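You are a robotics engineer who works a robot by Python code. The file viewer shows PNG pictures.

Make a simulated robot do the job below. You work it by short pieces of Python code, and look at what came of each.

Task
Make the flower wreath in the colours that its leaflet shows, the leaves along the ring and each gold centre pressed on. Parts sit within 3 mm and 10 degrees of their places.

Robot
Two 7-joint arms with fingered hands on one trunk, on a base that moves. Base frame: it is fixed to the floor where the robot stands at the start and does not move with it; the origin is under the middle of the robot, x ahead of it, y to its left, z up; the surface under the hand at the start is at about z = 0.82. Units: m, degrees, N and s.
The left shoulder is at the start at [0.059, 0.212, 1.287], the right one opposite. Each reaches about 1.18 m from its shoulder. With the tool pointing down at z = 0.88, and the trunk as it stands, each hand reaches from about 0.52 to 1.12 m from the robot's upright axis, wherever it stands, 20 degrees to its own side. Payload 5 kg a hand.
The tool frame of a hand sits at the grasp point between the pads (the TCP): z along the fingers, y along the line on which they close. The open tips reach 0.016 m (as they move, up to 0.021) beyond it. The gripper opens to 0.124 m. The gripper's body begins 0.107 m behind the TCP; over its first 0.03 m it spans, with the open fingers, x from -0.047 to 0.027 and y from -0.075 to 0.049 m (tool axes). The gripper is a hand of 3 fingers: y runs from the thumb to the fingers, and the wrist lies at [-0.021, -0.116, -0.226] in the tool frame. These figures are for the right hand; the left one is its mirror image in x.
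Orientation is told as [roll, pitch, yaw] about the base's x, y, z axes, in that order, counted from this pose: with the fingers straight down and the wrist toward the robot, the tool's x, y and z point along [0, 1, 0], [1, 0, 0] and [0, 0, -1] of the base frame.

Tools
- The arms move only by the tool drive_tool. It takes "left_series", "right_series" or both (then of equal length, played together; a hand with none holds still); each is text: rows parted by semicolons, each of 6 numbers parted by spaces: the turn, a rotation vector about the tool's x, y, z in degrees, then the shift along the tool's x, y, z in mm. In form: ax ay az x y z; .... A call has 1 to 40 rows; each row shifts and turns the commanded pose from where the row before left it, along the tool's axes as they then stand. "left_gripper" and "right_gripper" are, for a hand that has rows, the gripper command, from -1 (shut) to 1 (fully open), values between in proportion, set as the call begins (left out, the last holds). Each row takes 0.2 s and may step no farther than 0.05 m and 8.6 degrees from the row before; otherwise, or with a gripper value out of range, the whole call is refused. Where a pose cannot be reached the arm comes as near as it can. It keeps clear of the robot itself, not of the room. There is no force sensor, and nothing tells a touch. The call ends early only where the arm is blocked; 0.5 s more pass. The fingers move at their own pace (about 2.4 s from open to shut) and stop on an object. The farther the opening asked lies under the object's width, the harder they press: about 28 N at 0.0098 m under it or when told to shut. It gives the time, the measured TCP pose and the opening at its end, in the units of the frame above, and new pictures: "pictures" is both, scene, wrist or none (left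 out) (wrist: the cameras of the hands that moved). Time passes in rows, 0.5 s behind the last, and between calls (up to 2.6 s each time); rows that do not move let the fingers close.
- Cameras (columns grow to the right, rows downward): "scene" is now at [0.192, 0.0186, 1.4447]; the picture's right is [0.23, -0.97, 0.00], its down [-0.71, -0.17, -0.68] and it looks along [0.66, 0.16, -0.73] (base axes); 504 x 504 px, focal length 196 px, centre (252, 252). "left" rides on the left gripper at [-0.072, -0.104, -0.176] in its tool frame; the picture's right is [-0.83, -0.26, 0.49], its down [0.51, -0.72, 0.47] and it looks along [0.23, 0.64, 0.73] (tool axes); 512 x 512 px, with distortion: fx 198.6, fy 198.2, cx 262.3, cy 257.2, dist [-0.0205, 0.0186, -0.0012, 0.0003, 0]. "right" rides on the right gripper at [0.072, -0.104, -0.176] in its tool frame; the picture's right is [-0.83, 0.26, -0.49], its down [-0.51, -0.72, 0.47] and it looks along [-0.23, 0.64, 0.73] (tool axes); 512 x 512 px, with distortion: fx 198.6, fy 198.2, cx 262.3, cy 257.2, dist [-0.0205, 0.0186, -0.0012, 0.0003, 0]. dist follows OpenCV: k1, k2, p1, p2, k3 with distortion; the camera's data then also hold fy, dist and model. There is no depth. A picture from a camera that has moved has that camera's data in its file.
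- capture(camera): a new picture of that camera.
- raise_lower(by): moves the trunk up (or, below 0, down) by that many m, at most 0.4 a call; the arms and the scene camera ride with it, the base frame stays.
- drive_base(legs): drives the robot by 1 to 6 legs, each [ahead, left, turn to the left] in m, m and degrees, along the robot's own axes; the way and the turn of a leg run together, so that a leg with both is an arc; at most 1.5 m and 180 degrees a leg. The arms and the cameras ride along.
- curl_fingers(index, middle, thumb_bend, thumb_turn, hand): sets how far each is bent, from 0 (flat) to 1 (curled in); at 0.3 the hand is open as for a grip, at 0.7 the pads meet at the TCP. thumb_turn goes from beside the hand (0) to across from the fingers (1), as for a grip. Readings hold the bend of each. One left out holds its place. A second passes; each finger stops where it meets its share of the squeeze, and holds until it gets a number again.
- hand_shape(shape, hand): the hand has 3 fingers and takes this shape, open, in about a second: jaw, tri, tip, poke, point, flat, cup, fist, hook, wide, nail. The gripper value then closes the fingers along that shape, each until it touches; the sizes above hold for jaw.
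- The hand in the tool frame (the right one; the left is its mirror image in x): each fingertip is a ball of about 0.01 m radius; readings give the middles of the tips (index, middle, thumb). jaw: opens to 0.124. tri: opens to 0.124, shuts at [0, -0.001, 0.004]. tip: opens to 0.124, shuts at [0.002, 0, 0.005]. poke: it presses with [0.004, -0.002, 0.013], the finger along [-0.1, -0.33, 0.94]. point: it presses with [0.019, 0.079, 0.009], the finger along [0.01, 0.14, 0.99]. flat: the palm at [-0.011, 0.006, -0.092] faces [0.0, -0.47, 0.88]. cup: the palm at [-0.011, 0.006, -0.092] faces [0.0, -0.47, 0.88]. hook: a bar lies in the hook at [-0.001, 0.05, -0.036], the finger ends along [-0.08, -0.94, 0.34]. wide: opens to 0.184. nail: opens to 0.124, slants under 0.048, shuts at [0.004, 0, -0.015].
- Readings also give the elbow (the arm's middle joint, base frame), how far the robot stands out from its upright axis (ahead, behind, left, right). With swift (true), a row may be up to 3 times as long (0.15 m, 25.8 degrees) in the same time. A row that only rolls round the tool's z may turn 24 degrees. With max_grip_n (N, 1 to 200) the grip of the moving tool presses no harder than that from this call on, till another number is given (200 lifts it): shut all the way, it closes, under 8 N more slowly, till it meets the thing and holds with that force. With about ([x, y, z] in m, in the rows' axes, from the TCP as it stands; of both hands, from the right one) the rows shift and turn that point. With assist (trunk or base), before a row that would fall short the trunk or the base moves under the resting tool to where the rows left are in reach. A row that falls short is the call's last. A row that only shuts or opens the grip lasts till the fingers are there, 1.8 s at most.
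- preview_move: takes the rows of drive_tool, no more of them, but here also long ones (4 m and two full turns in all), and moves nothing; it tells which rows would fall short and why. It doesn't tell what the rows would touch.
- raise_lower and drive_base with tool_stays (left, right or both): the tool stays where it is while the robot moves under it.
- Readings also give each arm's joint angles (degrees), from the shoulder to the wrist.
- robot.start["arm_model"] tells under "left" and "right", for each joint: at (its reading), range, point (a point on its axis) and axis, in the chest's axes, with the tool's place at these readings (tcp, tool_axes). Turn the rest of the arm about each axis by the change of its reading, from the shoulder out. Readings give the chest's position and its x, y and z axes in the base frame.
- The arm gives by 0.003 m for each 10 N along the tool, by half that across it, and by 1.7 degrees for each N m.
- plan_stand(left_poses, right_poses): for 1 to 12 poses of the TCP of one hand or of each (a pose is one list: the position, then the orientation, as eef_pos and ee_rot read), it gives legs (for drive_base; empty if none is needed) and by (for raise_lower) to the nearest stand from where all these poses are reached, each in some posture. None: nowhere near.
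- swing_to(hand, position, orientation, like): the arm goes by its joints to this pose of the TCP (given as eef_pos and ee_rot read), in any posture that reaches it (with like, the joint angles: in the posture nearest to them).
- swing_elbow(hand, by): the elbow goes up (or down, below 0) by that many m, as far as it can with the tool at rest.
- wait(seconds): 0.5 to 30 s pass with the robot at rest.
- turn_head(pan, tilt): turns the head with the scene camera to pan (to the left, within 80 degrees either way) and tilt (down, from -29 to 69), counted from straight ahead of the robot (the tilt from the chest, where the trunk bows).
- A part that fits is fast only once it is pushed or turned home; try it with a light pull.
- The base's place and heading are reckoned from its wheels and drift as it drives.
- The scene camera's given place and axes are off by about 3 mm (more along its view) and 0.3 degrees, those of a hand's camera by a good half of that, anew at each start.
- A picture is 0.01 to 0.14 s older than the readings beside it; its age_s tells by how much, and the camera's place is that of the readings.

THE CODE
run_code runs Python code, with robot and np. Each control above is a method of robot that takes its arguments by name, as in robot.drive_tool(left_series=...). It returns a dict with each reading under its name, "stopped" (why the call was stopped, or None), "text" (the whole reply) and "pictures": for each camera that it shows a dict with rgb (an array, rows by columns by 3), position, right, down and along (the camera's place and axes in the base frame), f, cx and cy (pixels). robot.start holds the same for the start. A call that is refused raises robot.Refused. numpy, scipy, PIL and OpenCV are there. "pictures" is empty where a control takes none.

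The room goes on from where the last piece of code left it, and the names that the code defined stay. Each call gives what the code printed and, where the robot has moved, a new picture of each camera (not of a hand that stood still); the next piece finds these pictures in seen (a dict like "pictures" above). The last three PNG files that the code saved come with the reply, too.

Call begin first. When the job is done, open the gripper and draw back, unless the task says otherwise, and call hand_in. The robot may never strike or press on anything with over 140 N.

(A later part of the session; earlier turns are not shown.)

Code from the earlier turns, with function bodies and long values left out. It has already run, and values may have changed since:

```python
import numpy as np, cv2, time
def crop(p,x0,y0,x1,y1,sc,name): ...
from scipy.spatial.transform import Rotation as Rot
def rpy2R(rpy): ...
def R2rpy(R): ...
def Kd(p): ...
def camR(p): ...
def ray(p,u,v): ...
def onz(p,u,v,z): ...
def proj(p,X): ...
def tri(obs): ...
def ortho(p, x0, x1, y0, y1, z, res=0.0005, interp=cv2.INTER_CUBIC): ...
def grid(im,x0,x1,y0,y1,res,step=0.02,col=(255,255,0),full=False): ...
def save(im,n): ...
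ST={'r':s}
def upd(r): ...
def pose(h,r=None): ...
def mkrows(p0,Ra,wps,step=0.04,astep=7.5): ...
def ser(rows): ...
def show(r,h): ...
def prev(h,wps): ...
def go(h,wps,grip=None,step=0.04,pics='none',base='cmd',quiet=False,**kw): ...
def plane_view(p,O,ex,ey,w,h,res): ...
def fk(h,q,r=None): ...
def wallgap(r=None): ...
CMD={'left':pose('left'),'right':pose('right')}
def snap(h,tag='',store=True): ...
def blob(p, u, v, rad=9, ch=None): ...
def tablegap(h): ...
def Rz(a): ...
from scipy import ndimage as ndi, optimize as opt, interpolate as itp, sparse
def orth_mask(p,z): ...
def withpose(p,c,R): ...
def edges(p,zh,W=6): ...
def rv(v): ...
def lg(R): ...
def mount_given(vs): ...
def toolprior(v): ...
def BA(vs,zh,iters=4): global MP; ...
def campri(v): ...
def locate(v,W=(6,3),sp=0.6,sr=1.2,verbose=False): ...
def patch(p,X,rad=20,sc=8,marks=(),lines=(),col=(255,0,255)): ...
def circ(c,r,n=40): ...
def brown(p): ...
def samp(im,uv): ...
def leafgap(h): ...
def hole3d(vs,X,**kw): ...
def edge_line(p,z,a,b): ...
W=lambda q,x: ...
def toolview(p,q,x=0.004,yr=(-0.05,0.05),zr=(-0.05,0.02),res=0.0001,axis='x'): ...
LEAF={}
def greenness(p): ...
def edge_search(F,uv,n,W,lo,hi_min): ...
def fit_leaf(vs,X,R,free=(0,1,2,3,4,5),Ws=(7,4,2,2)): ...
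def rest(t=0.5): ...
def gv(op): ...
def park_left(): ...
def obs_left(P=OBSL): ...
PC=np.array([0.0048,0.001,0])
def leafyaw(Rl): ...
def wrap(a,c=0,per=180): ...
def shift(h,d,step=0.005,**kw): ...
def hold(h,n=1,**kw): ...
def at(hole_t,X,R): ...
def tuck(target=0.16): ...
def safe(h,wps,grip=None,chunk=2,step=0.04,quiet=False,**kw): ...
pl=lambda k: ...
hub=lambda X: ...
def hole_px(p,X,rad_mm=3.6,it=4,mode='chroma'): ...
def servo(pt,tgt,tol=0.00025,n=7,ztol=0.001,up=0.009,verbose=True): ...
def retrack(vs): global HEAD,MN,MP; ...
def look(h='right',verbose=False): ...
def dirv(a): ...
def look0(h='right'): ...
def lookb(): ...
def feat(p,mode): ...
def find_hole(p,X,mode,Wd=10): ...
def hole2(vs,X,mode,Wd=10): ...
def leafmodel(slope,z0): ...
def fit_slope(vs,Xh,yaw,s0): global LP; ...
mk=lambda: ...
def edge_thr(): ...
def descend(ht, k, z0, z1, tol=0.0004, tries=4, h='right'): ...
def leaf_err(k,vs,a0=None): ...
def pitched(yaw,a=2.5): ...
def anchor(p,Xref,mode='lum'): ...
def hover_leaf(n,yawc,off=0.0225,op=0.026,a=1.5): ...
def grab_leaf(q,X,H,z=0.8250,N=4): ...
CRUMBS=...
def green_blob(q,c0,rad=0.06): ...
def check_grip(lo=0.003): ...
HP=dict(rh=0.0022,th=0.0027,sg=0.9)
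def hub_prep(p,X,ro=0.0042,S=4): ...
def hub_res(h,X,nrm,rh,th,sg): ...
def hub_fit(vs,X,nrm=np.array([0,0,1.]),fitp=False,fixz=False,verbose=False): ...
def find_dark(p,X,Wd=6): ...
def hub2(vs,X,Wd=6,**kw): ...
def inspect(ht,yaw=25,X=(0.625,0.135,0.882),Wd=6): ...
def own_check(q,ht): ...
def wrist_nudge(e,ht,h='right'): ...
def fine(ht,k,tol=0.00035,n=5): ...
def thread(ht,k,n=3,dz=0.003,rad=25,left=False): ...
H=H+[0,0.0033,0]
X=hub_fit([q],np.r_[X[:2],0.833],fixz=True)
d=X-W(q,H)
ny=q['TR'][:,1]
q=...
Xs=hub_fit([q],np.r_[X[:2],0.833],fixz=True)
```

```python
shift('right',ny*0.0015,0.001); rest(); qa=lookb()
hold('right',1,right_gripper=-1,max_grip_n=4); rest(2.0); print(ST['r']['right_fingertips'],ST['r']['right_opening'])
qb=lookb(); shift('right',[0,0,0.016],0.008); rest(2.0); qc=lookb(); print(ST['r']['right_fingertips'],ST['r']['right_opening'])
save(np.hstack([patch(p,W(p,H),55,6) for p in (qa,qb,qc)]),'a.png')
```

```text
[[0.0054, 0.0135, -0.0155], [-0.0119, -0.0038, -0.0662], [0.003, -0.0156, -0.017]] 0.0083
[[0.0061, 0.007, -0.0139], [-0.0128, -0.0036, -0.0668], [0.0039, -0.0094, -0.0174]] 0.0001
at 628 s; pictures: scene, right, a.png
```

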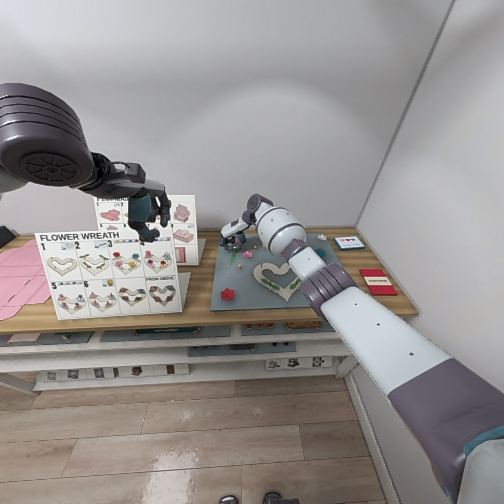

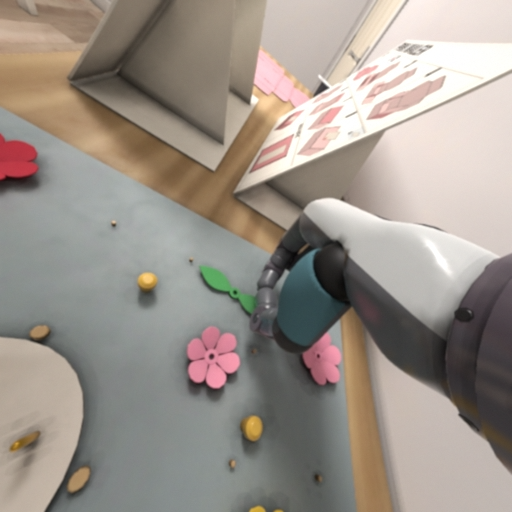

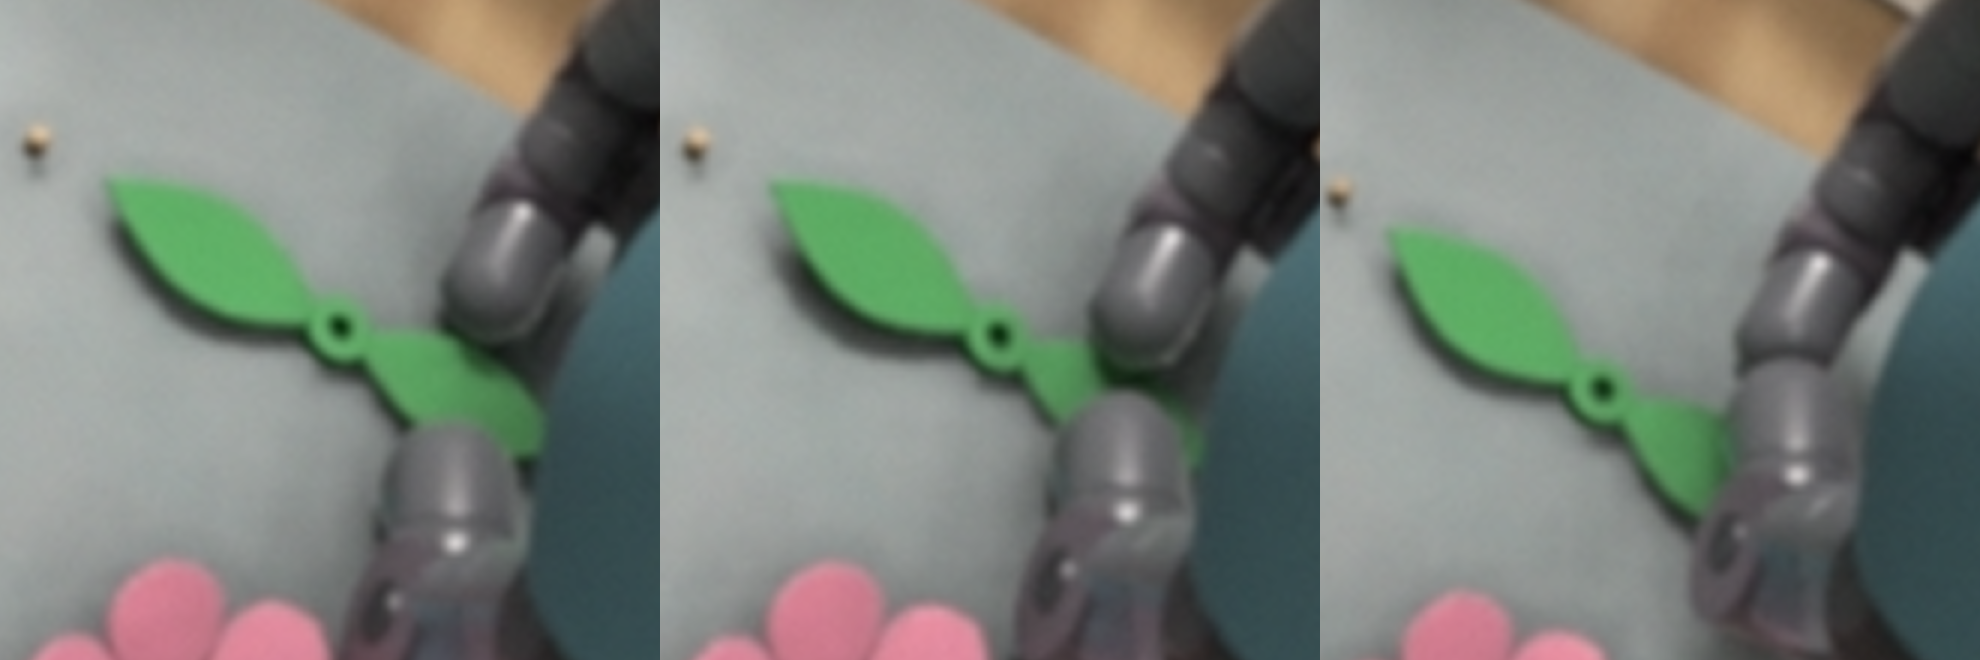

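```python
shift('right',[0,0,0.012],0.006); hold('right',1,right_gripper=gv(0.020)); rest(1.5); q=lookb()
X,Rl=fit_leaf([q],np.r_[X[:2],0.833],Rz(5),free=(0,1,5)); X=hub_fit([q],X,fixz=True)
R=pitched(leafyaw(Rl)+90,1.0); H=PC+[0.023,0.0003,0]; off=CMD['right'][0]-q['TP']
go('right',[(np.r_[(X-R@H)[:2],0.842]+off,R,0.005)],quiet=True); shift('right',[0,0,-0.005],0.003); rest(); q=lookb()
X=hub_fit([q],X,fixz=True); d=X-W(q,H); print('hub off',(q['TR'].T@d*1000).round(1))
shift('right',[d[0],d[1],-0.004],0.002); rest(); q=lookb()
while CMD['right'][0][2]>0.8232:
    shift('right',[0,0,-0.002]); rest(); q=lookb(); Xs=hub_fit([q],X,fixz=True)
    print(q['TP'].round(4),CMD['right'][0].round(4),proj(q,Xs).round(2),(q['TR'].T@(Xs-q['TP'])*1000).round(1),ST['r']['right_fingertips'][0],ST['r']['right_fingertips'][2])
save(patch(q,W(q,PC+[0.01,0,0.0]),55,8),'a.png')
```

```text
leaf [742.88 380.4  833.  ] rpy [ 0.   0.  -5.5] [69] 0.07
hub off [1.1 0.1 3.9]
[0.7714 0.3759 0.8308] [0.7712 0.3742 0.8315] [[242.19 283.17]] [27.9  1.7 -2.2] [0.005, 0.0196, -0.0135] [0.0037, -0.0216, -0.0161]
[0.7701 0.3763 0.8294] [0.7712 0.3742 0.8295] [[243.52 283.24]] [26.9  1.5 -3.6] [0.005, 0.0196, -0.0135] [0.0037, -0.0216, -0.0161]
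[0.7702 0.3764 0.8272] [0.7712 0.3742 0.8275] [[244.41 282.59]] [26.9  1.3 -5.9] [0.005, 0.0196, -0.0135] [0.0037, -0.0216, -0.0161]
[0.7706 0.3768 0.8261] [0.7712 0.3742 0.8255] [[245.26 281.88]] [26.6  1.9 -6.9] [0.005, 0.0196, -0.0135] [0.0037, -0.0216, -0.0161]
[0.7709 0.3762 0.8245] [0.7712 0.3742 0.8235] [[245.7  280.97]] [26.9  2.2 -8.4] [0.0043, 0.0199, -0.0149] [0.0027, -0.0212, -0.0167]
[0.7709 0.3762 0.8243] [0.7712 0.3742 0.8215] [[245.75 281.23]] [26.9  1.8 -8.7] [0.0043, 0.0199, -0.0149] [0.003, -0.021, -0.0169]
at 642 s; pictures: scene, right, a.png
```

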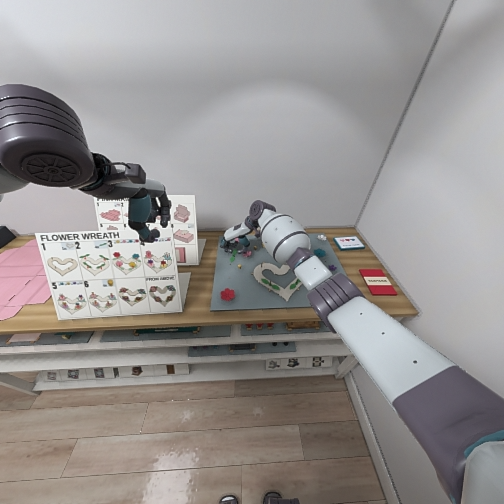

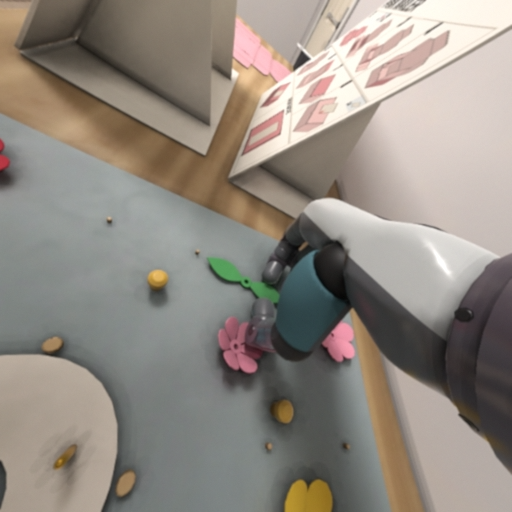

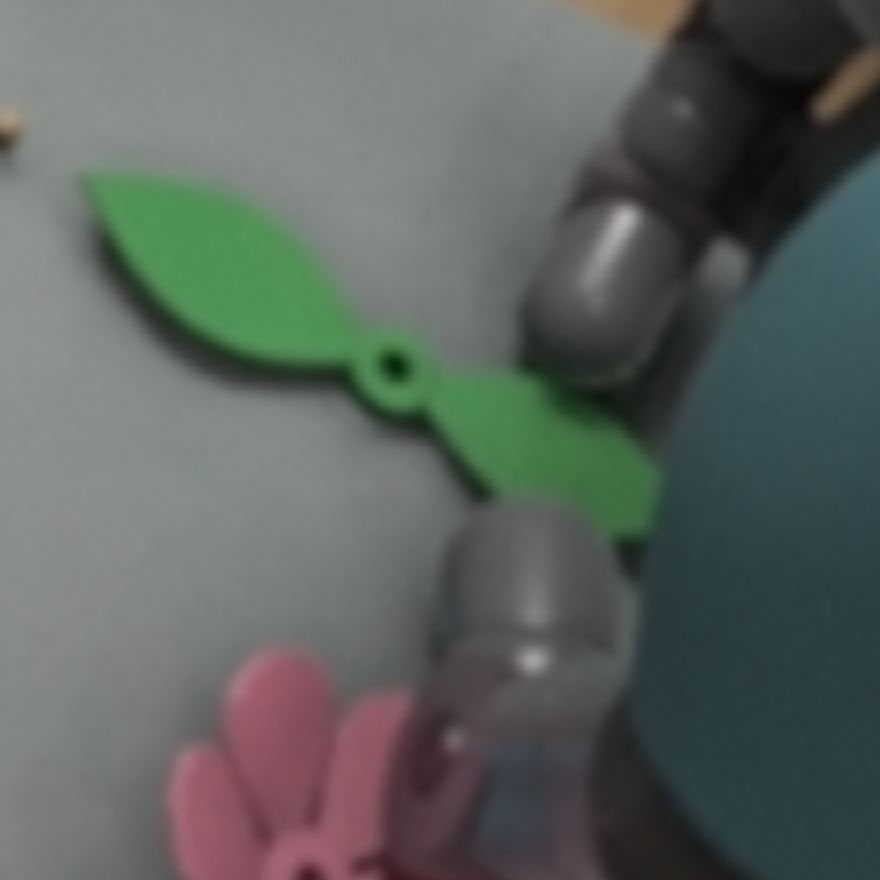

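```python
shift('right',[0,0,0.0012]); rest(); qa=lookb()
hold('right',1,right_gripper=-1,max_grip_n=4); rest(2.0); print(ST['r']['right_fingertips'],ST['r']['right_opening'])
qb=lookb(); shift('right',[0,0,0.018],0.002); rest(2.0); qc=lookb(); print(ST['r']['right_fingertips'],ST['r']['right_opening'])
save(np.hstack([patch(p,W(p,H+[0,-0.015,0]),66,5) for p in (qa,qb,qc)]),'a.png')
```

```text
[[0.0061, 0.0135, -0.0148], [-0.0132, -0.0035, -0.0656], [0.0027, -0.0172, -0.0172]] 0.0106
[[0.0073, 0.0063, -0.0137], [-0.0136, -0.0038, -0.0667], [0.0029, -0.0102, -0.017]] 0.0001
at 650 s; pictures: scene, right, a.png
```

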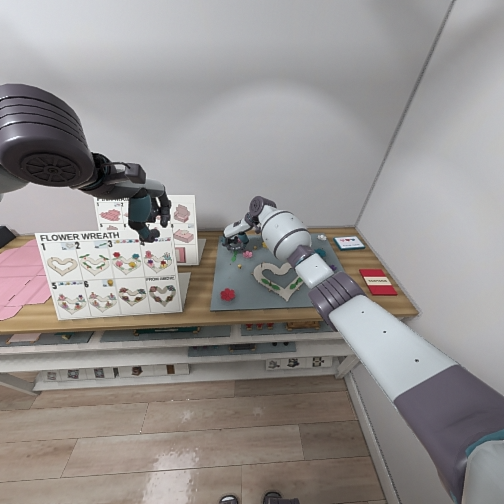

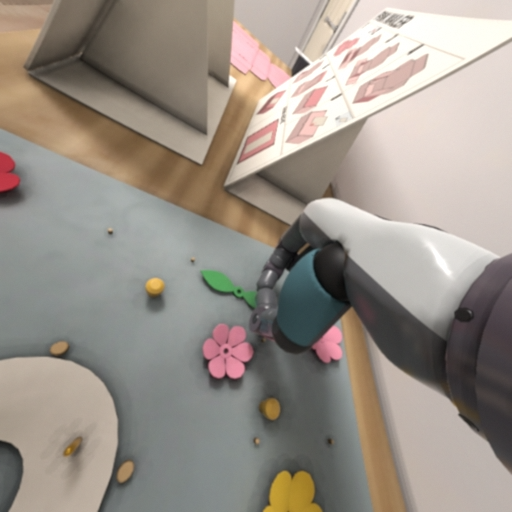

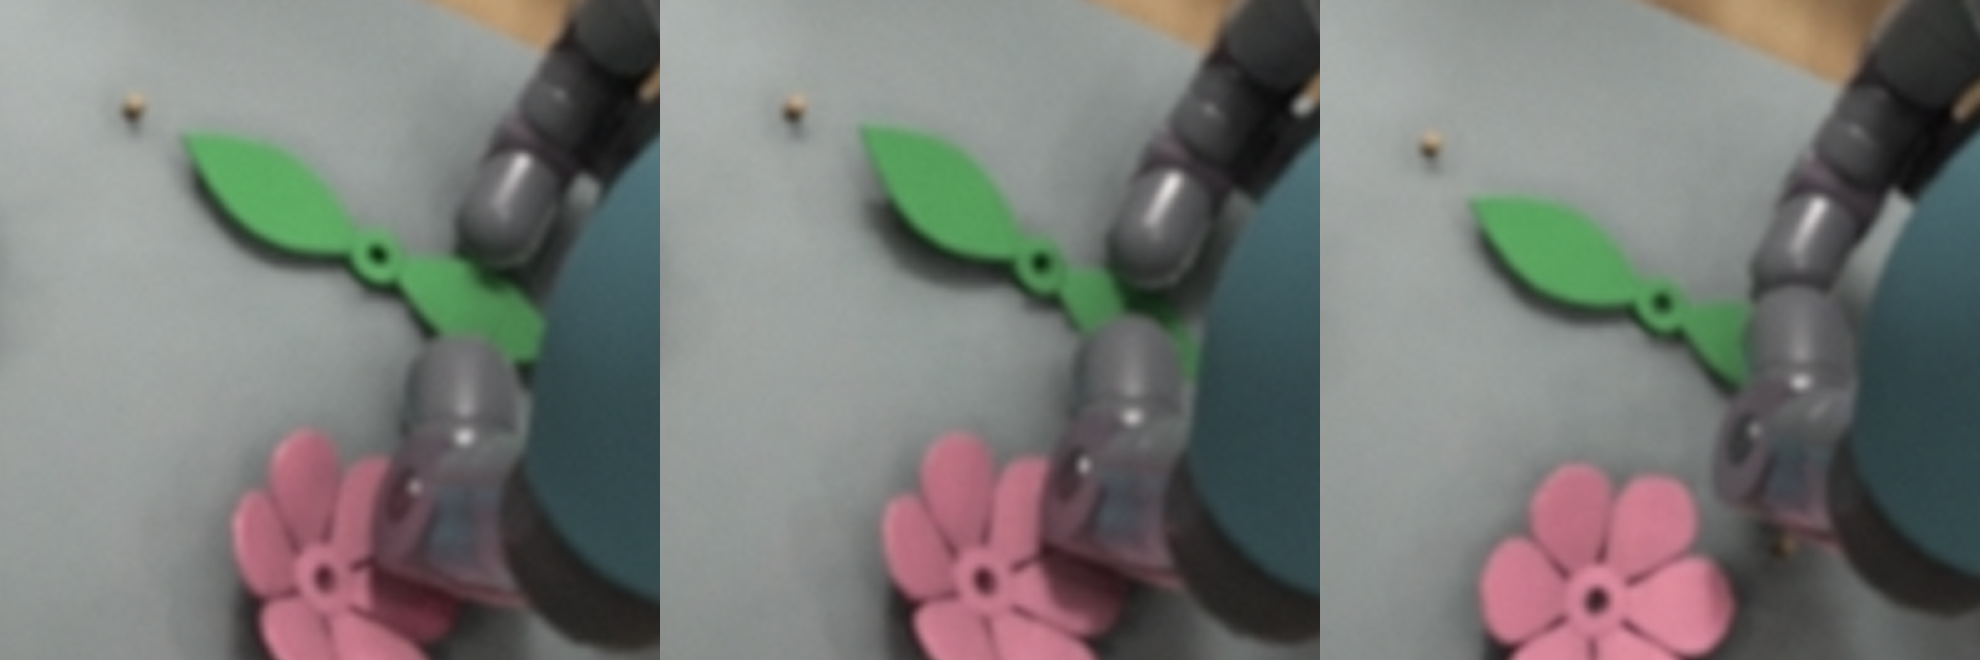

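```python
shift('right',[0,0,0.03],0.01); hold('right',1,right_gripper=gv(0.026))
safe('right',[([0.80,0.37,0.885],[0,0,98])]); rest(0.8); q=lookb()
c,a=green_blob(q,[0.745,0.378],0.052); LEAF[2]=fit_leaf([q],c,Rz(wrap(a)),free=(0,1,5))
save(grid(ortho(q,0.66,0.86,0.26,0.46,0.833,0.00025),0.66,0.86,0.26,0.46,0.00025,0.02),'a.png')
```

```text
right at [0.7997, 0.3724, 0.8863] [-0.1, -0.1, 98.0] op 0.0256 j [88.6, 0.6, -34.5, 31.8, 67.0, -82.8, -75.4] gaps 0.347 0.185 0.123
leaf [744.71 375.05 833.  ] rpy [ 0.   0.  -3.2] [84] 0.1
at 654 s; pictures: scene, right, a.png
```

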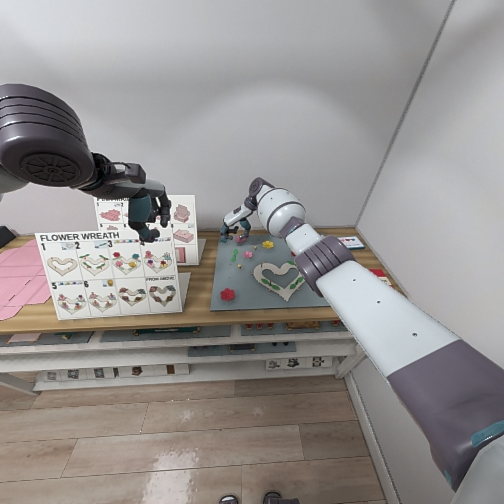

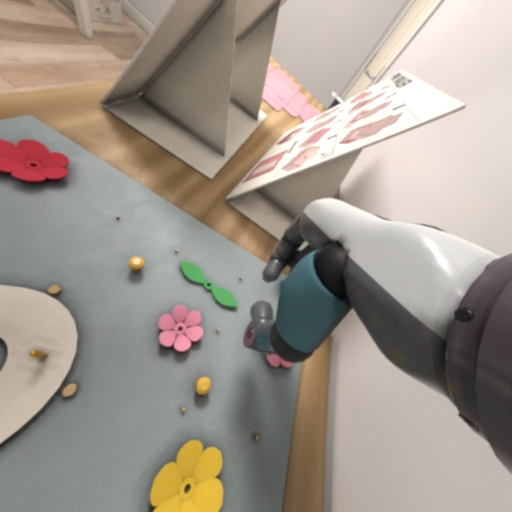

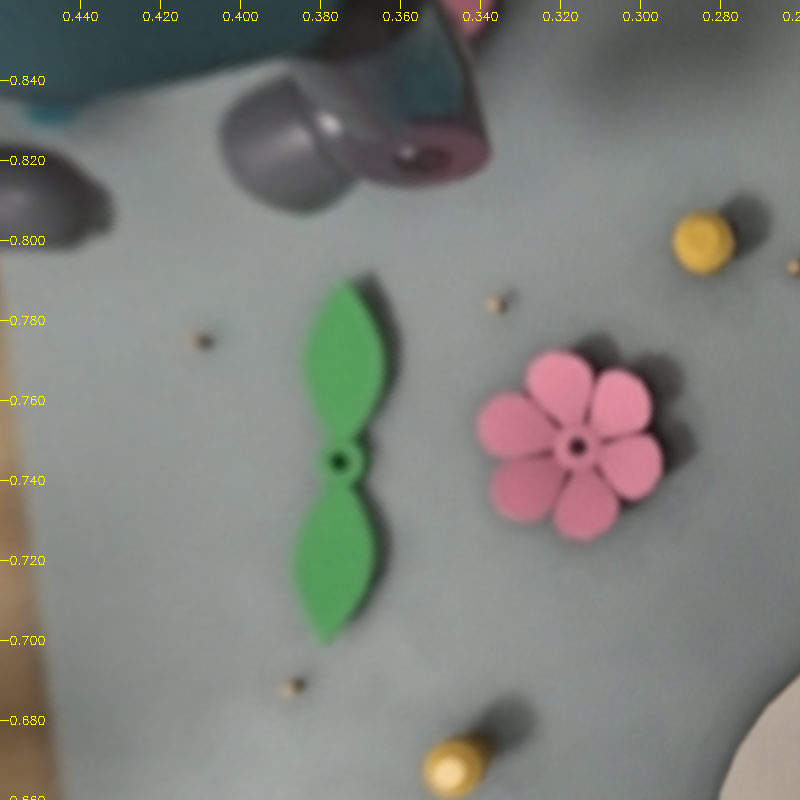

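```python
import inspect as _insp
import dis
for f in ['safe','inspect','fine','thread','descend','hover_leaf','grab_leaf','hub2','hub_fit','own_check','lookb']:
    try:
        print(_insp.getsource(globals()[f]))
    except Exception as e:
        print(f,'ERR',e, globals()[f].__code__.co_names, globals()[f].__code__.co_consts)
```

```text
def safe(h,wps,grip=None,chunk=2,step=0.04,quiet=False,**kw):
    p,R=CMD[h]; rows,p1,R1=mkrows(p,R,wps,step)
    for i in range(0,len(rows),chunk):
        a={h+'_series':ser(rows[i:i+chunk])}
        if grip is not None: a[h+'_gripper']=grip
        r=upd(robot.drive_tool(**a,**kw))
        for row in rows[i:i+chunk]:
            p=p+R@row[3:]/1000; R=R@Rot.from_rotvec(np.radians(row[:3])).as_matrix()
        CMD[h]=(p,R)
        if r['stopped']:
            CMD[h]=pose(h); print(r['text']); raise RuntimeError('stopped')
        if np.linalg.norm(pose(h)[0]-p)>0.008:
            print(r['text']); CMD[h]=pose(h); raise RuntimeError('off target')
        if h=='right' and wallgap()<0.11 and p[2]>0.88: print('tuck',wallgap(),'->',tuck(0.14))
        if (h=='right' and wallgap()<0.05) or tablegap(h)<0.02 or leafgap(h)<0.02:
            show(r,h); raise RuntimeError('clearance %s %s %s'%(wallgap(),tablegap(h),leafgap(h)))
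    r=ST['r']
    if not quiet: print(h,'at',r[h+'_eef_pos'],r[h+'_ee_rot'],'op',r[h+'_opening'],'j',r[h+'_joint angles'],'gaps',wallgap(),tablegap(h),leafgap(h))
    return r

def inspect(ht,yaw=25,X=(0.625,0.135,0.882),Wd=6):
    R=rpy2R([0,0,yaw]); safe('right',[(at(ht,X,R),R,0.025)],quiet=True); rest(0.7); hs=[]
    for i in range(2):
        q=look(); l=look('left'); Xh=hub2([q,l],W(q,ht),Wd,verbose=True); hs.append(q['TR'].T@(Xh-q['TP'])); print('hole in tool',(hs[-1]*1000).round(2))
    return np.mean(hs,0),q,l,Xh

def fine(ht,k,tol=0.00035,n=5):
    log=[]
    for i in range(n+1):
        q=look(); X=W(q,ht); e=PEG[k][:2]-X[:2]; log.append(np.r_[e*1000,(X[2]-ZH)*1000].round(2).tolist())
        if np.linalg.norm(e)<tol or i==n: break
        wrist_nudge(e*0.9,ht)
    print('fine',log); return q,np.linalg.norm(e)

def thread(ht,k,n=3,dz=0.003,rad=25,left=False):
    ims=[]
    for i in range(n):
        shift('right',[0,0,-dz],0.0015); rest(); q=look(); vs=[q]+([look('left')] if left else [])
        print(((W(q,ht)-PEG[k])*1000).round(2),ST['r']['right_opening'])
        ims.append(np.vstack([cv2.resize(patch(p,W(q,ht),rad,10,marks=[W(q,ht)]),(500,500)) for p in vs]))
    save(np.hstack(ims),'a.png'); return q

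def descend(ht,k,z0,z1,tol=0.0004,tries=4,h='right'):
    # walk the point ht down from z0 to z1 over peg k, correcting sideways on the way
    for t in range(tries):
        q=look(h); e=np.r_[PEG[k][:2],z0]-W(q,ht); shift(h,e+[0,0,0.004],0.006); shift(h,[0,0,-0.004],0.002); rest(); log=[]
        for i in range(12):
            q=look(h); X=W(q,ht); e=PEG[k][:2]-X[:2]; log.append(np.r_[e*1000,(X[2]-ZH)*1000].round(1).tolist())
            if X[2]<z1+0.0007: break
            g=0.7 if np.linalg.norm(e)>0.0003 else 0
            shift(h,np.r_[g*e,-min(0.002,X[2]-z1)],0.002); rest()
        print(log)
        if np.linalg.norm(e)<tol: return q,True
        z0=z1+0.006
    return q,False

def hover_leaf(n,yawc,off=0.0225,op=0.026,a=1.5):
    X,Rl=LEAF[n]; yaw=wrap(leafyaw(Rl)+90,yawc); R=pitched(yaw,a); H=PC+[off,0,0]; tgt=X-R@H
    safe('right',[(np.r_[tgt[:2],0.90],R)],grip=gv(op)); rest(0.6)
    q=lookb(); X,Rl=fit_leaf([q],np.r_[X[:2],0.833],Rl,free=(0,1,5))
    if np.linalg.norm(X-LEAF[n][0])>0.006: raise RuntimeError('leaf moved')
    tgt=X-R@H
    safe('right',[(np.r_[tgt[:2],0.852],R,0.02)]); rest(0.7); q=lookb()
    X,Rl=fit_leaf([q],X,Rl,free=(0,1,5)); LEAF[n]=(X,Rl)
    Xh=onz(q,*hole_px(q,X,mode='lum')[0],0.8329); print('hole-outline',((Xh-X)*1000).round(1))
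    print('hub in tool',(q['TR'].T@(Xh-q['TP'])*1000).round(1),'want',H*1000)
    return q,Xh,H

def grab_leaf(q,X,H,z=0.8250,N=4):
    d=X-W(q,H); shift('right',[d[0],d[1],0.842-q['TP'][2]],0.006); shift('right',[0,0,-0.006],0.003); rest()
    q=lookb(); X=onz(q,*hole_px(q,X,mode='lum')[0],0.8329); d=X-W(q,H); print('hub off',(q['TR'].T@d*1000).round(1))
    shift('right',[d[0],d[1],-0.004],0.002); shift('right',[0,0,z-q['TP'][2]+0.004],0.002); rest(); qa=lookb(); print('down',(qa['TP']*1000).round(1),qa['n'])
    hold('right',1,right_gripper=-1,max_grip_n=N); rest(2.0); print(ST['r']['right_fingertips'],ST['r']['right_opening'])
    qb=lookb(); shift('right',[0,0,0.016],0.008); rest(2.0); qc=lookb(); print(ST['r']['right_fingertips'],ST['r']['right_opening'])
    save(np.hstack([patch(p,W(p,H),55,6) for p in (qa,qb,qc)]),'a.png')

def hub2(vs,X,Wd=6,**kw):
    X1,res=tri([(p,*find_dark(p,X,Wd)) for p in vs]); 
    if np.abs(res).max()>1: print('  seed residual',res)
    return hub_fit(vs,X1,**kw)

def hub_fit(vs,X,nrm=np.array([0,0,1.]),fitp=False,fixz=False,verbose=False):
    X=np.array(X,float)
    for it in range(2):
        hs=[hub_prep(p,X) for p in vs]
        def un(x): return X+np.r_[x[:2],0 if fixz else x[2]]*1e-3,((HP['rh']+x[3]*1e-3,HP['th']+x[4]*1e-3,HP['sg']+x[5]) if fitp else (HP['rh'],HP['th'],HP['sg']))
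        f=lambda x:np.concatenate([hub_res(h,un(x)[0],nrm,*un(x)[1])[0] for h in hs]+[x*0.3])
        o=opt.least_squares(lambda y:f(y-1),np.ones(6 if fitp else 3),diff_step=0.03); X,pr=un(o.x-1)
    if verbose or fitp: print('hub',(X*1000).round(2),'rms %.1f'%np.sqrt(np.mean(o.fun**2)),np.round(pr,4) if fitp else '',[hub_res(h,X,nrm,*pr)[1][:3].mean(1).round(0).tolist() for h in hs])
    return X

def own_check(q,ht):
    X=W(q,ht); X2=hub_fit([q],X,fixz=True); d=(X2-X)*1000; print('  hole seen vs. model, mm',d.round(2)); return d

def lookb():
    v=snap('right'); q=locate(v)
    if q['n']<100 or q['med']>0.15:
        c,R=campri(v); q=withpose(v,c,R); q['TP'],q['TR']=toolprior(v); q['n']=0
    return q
at 654 s; pictures: none, as the robot has not moved
```

```python
from PIL import Image
q=lookb()
print(q.keys())
im=Image.fromarray(q['rgb']).resize((1024,1024),Image.BICUBIC); im.save('/tmp/a.png')
o=ortho(q,0.66,0.88,0.26,0.47,0.833,res=0.00025)
save(grid(o,0.66,0.88,0.26,0.47,0.00025),'b')
```

```text
dict_keys(['position', 'right', 'down', 'along', 'f', 'cx', 'cy', 'fy', 'dist', 'model', 'age_s', 'rgb', 'tp', 'tR', 'h', 'tag', 'TP', 'TR', 'n'])
Traceback (most recent call last):
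  File "code103", line 6, in <module>
    save(grid(o,0.66,0.88,0.26,0.47,0.00025),'b')
    ~~~~^^^^^^^^^^^^^^^^^^^^^^^^^^^^^^^^^^^^^^^^^
  File "code2", line 43, in save
    def save(im,n): Image.fromarray(im).save(n)
                    ~~~~~~~~~~~~~~~~~~~~~~~~^^^
ValueError: unknown file extension:
at 654 s; pictures: a.png
```

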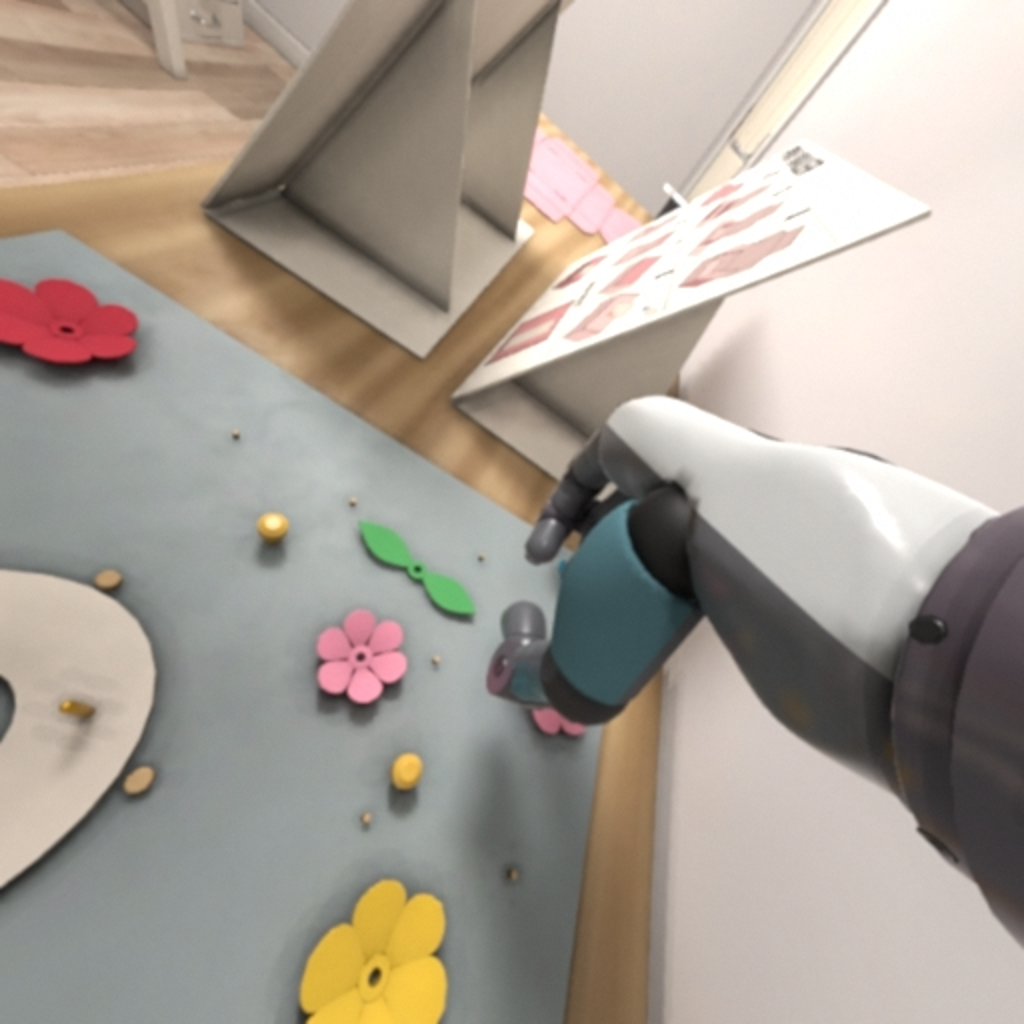

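```python
o=ortho(q,0.64,0.88,0.22,0.46,0.842,res=0.00025)
save(grid(o,0.64,0.88,0.22,0.46,0.00025),'b.png')
s=robot.capture(camera='scene'); s=s['pictures']['scene'] if 'pictures' in s else s
o=ortho(s,0.46,0.98,-0.16,0.50,0.835,res=0.0006)
save(grid(o,0.46,0.98,-0.16,0.50,0.0006,step=0.05),'c.png')
save(np.hstack([patch(q,np.array(X),16,14) for X in ([0.672,0.342,0.838],[0.797,0.283,0.838])]),'a.png')
print(CRUMBS)
```

```text
[[ 0.891  0.12 ]
 [ 0.901  0.045]
 [ 0.822  0.035]
 [ 0.813  0.11 ]
 [ 0.831 -0.038]
 [ 0.741 -0.037]
 [ 0.666 -0.046]
 [ 0.91  -0.031]
 [ 0.615  0.377]
 [ 0.686  0.382]
 [ 0.773  0.406]
 [ 0.783  0.332]
 [ 0.791  0.259]
 [ 0.869  0.268]
 [ 0.85   0.415]]
at 654 s; pictures: b.png, c.png, a.png
```

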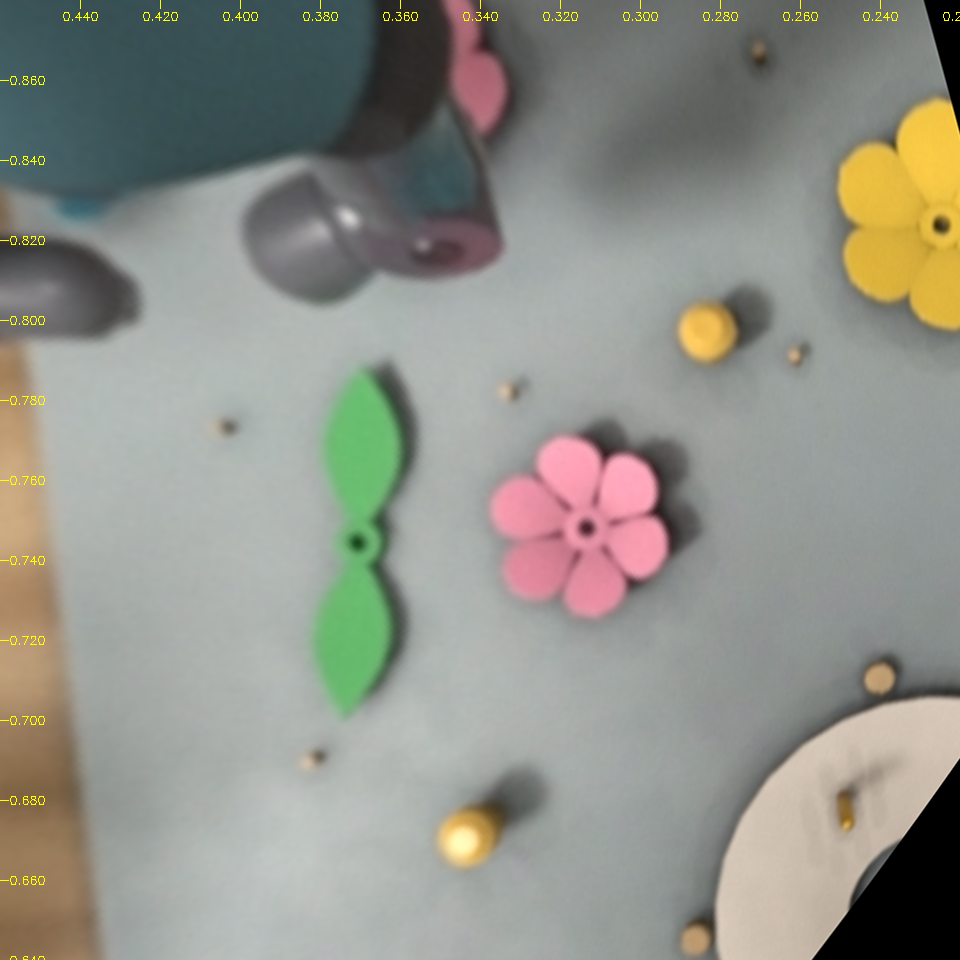

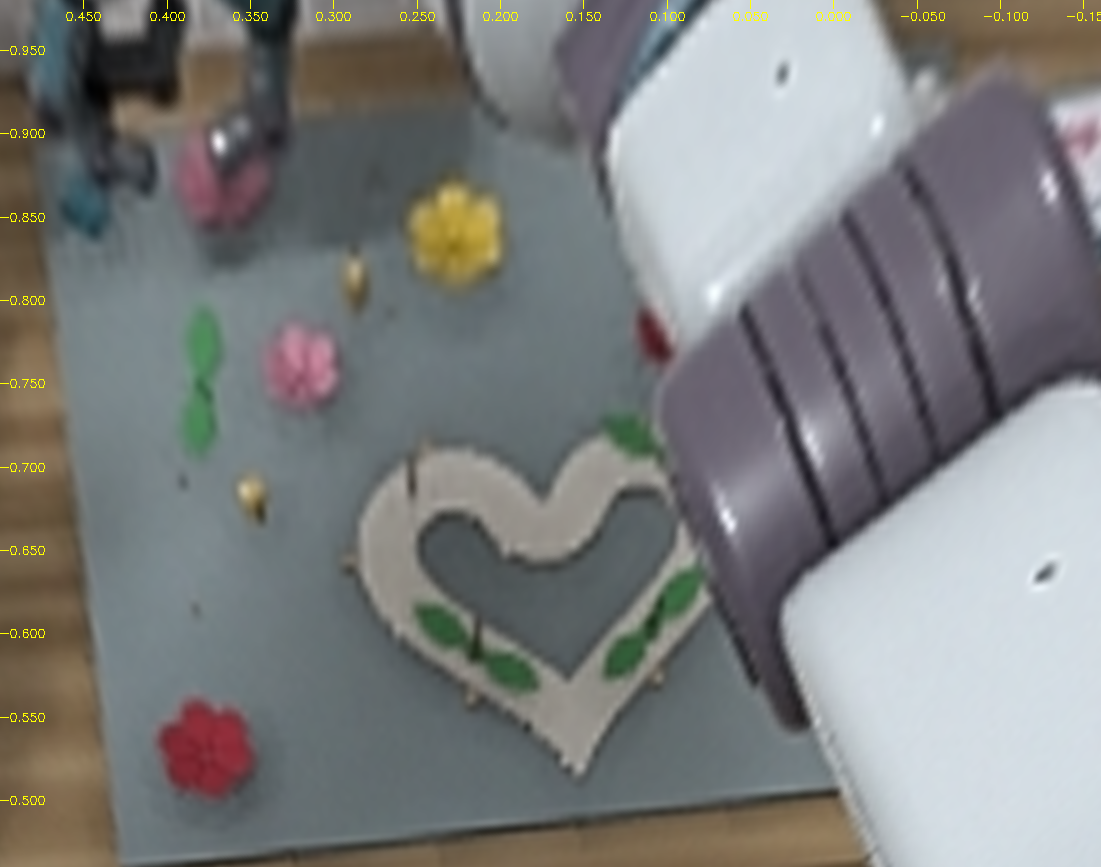

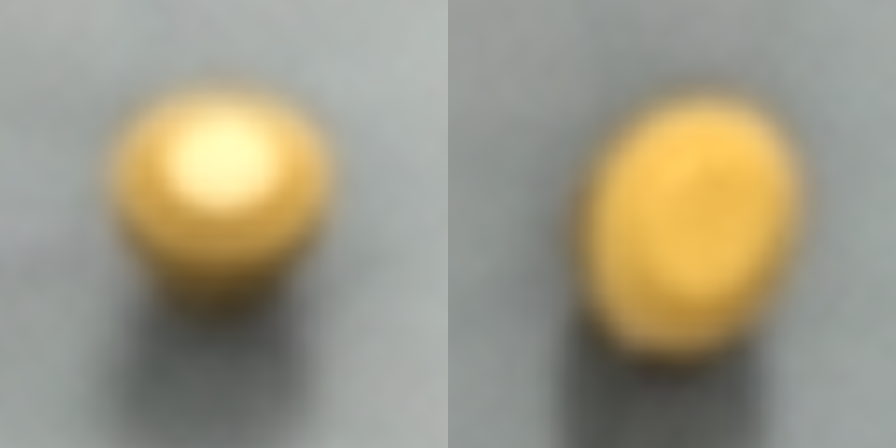

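```python
print(HP)
q_a=q
R=pitched(43,1.5); X=np.array([0.7482,0.3140,0.833])
safe('right',[(np.r_[0.77,0.34,0.90],rpy2R([0,0,70])),(np.r_[(X-R@PC)[:2],0.885],R)],grip=gv(0.048)); rest(0.7)
q=lookb(); q_b=q; print(q['n'],q['TP'],ST['r']['right_fingertips'],PC)
Xh,res=tri([(p,*find_dark(p,X,8)) for p in (q_a,q_b)]); print(Xh,res)
save(np.hstack([patch(p,Xh,40,8,marks=[Xh]) for p in (q_a,q_b)]),'a.png')
```

```text
{'rh': 0.0022, 'th': 0.003, 'sg': 0.8}
right at [0.7499, 0.3113, 0.8864] [0.2, -1.4, 42.8] op 0.0483 j [66.2, 14.9, -32.7, 82.1, 37.8, -73.9, -4.2] gaps 0.229 0.087 0.172
114 [0.75024958 0.31011814 0.88536327] [[0.0033, 0.0335, -0.0137], [-0.0115, -0.0053, -0.0575], [0.0028, -0.0348, -0.0159]] [0.0048 0.001  0.    ]
[0.74838636 0.31511438 0.83370389] [array([-0.03,  0.03]), array([-0.  , -0.03])]
at 658 s; pictures: scene, right, a.png
```

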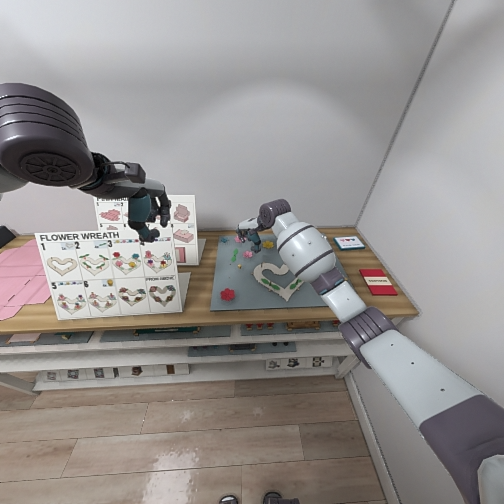

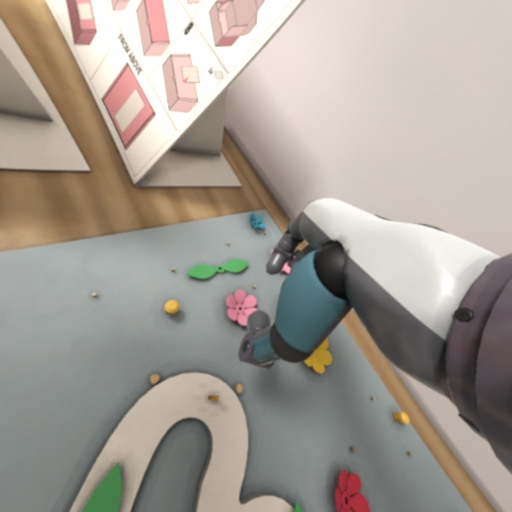

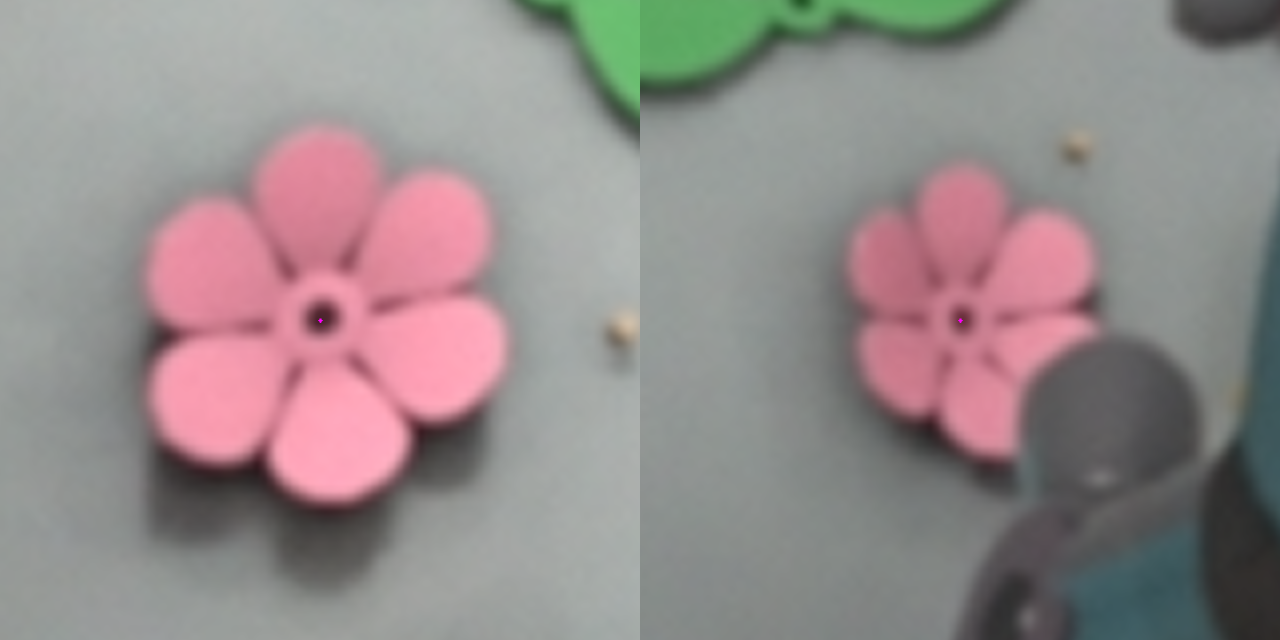

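```python
FS={'L':dict(n=6,s=[18.,3.5,10.5,9.5,18.]),'M':dict(n=6,s=[15.,6.5,9.,8.,35.]),'S':dict(n=5,s=[10.,7.,8.,7.,48.])}
SS=np.radians(np.arange(-70,71,14))
def fl_pts(n,s,SS=SS):
    cr,cz,a,b,al=s; al=np.radians(al); P=[];T=[];C=[]
    for k in range(n):
        ps=2*np.pi*k/n; u=np.array([np.cos(ps),np.sin(ps),0]); t=np.array([-np.sin(ps),np.cos(ps),0]); d=np.cos(al)*u+[0,0,np.sin(al)]
        c=cr*u+[0,0,cz]
        P.append(c+a*np.cos(SS)[:,None]*d+b*np.sin(SS)[:,None]*t); T.append(-a*np.sin(SS)[:,None]*d+b*np.cos(SS)[:,None]*t); C.append(np.tile(c,(len(SS),1)))
    T=np.vstack(T); return np.vstack(P)*1e-3,T/np.linalg.norm(T,axis=1)[:,None],np.vstack(C)*1e-3
def samp(im,Q): return cv2.remap(im,Q[...,0].astype(np.float32).reshape(len(Q),-1),Q[...,1].astype(np.float32).reshape(len(Q),-1),cv2.INTER_CUBIC)
def chrom(c): c=np.asarray(c,float)+8; return c/c.sum(-1,keepdims=True)
def fl_edges(p,X,R,n,s,Wd,col):
    P,T,C=fl_pts(n,s); P=X+P@R.T; T=T@R.T; C=X+C@R.T
    uv=proj(p,P); t=proj(p,P+1e-3*T)-uv; t/=np.linalg.norm(t,axis=1)[:,None]; nn=np.c_[t[:,1],-t[:,0]]; nn*=np.sign(((uv-proj(p,C))*nn).sum(1))[:,None]
    ss=np.arange(-Wd-2.5,Wd+2.51,0.25); im=p['rgb'].astype(np.float32)
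    prof=sum(samp(im,uv[:,None]+ss[None,:,None]*nn[:,None]+k*t[:,None]) for k in (-0.7,0,0.7))/3
    G=np.linalg.norm(ndi.gaussian_filter1d(prof,2.0,axis=1,order=1),axis=2)*4; out=[]; cc=chrom(col); white=np.ptp(cc)<0.06
    def like(c):
        if white: return np.linalg.norm(chrom(c)-cc,axis=-1)+np.clip(0.8-c.mean(-1)/np.mean(col),0,1)*0.4
        return np.linalg.norm(chrom(c)-cc,axis=-1)
    thr=0.035 if white else 0.45*np.linalg.norm(cc-1/3)
    for i in range(len(P)):
        if not(10<uv[i,0]<502 and 10<uv[i,1]<502): continue
        js=[j for j in range(10,len(ss)-10) if G[i,j]>=G[i,j-1] and G[i,j]>G[i,j+1] and G[i,j]>9 and like(prof[i,j-9])<thr and like(prof[i,j+9])>thr]
        if not js: continue
        j=min(js,key=lambda j:abs(ss[j])); d=0.5*(G[i,j-1]-G[i,j+1])/(G[i,j-1]-2*G[i,j]+G[i,j+1])
        out.append((i,*(uv[i]+nn[i]*(ss[j]+0.25*d)),*nn[i]))
    return np.array(out).reshape(-1,5)
def fl_col(p,X,R,n,s):
    C=fl_pts(n,s,np.zeros(1))[2]; c=samp(p['rgb'].astype(np.float32),proj(p,X+0.8*C@R.T)[:,None])[:,0]; return np.median(c,0)
def fit_flower(vs,X,R,kind,free=(0,1,5),shape=False,Ws=(5,3,2),quiet=False):
    n=FS[kind]['n']; s=np.array(FS[kind]['s'],float); X=np.array(X,float); free=list(free); s0=s.copy()
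    cols=[fl_col(p,X,R,n,s) for p in vs]
    for Wd in Ws:
        E=[fl_edges(p,X,R,n,s,Wd,c) for p,c in zip(vs,cols)]
        def mk(y):
            x=np.zeros(6); x[free]=y[:len(free)]; return X+x[:3]*1e-3,rv(np.radians(x[3:]))@R,(s+y[len(free):] if shape else s)
        def f(y):
            X1,R1,s1=mk(y); P=X1+fl_pts(n,s1)[0]@R1.T
            return np.concatenate([((proj(p,P[e[:,0].astype(int)])-e[:,1:3])*e[:,3:5]).sum(1) for p,e in zip(vs,E) if len(e)]+[y[:len(free)]*0.03,(s1-s0)*[.1,.1,.1,.1,.03]])
        y=opt.least_squares(f,np.zeros(len(free)+5*shape),loss='cauchy',f_scale=0.4 if Wd<4 else 1.5).x; med=np.median(np.abs(f(y))); X,R,s=mk(y)
    if not quiet: print('flower',(X*1000).round(2),'rpy',Rot.from_matrix(R).as_euler('xyz',degrees=True).round(1),[len(e) for e in E],round(med,2),s.round(2) if shape else '')
    if shape: FS[kind]['s']=s.tolist()
    return X,R
def fl_show(p,X,R,kind,rad=40,sc=7):
    n=FS[kind]['n']; P=X+fl_pts(n,FS[kind]['s'])[0]@R.T
    return patch(p,X,rad,sc,marks=[X],lines=list(P.reshape(n,-1,3)),col=(0,0,255))
def flyaw(R): return np.degrees(np.arctan2(R[1,0],R[0,0]))
Xh=hub_fit([q_a,q_b],Xh,verbose=True)
R0=rv(np.radians([0,0,13.]))
X1,R1=fit_flower([q_a,q_b],Xh,R0,'M',free=(5,),shape=True,Ws=(6,5,3,2))
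X2,R2=fit_flower([q_a,q_b],X1,R1,'M',free=(0,1,2,3,4,5))
X3,R3=fit_flower([q_b],X1,R1,'M',free=(3,4,5))
save(np.hstack([fl_show(p,X1,R1,'M') for p in (q_a,q_b)]),'a.png')
```

```text
hub [748.3  315.07 835.67] rms 1.7  [[-117.0, -137.0, 185.0], [-33.0, -136.0, 156.0]]
flower [748.3  315.07 835.67] rpy [ 0.  0. 12.] [66, 54] 0.13 [15.26  3.43  8.13  8.14 25.  ]
flower [748.31 315.16 835.51] rpy [ 0.4  0.2 12. ] [66, 54] 0.11 
flower [748.3  315.07 835.67] rpy [ 0.9 -0.3 12.1] [54] 0.09
at 658 s; pictures: a.png
```

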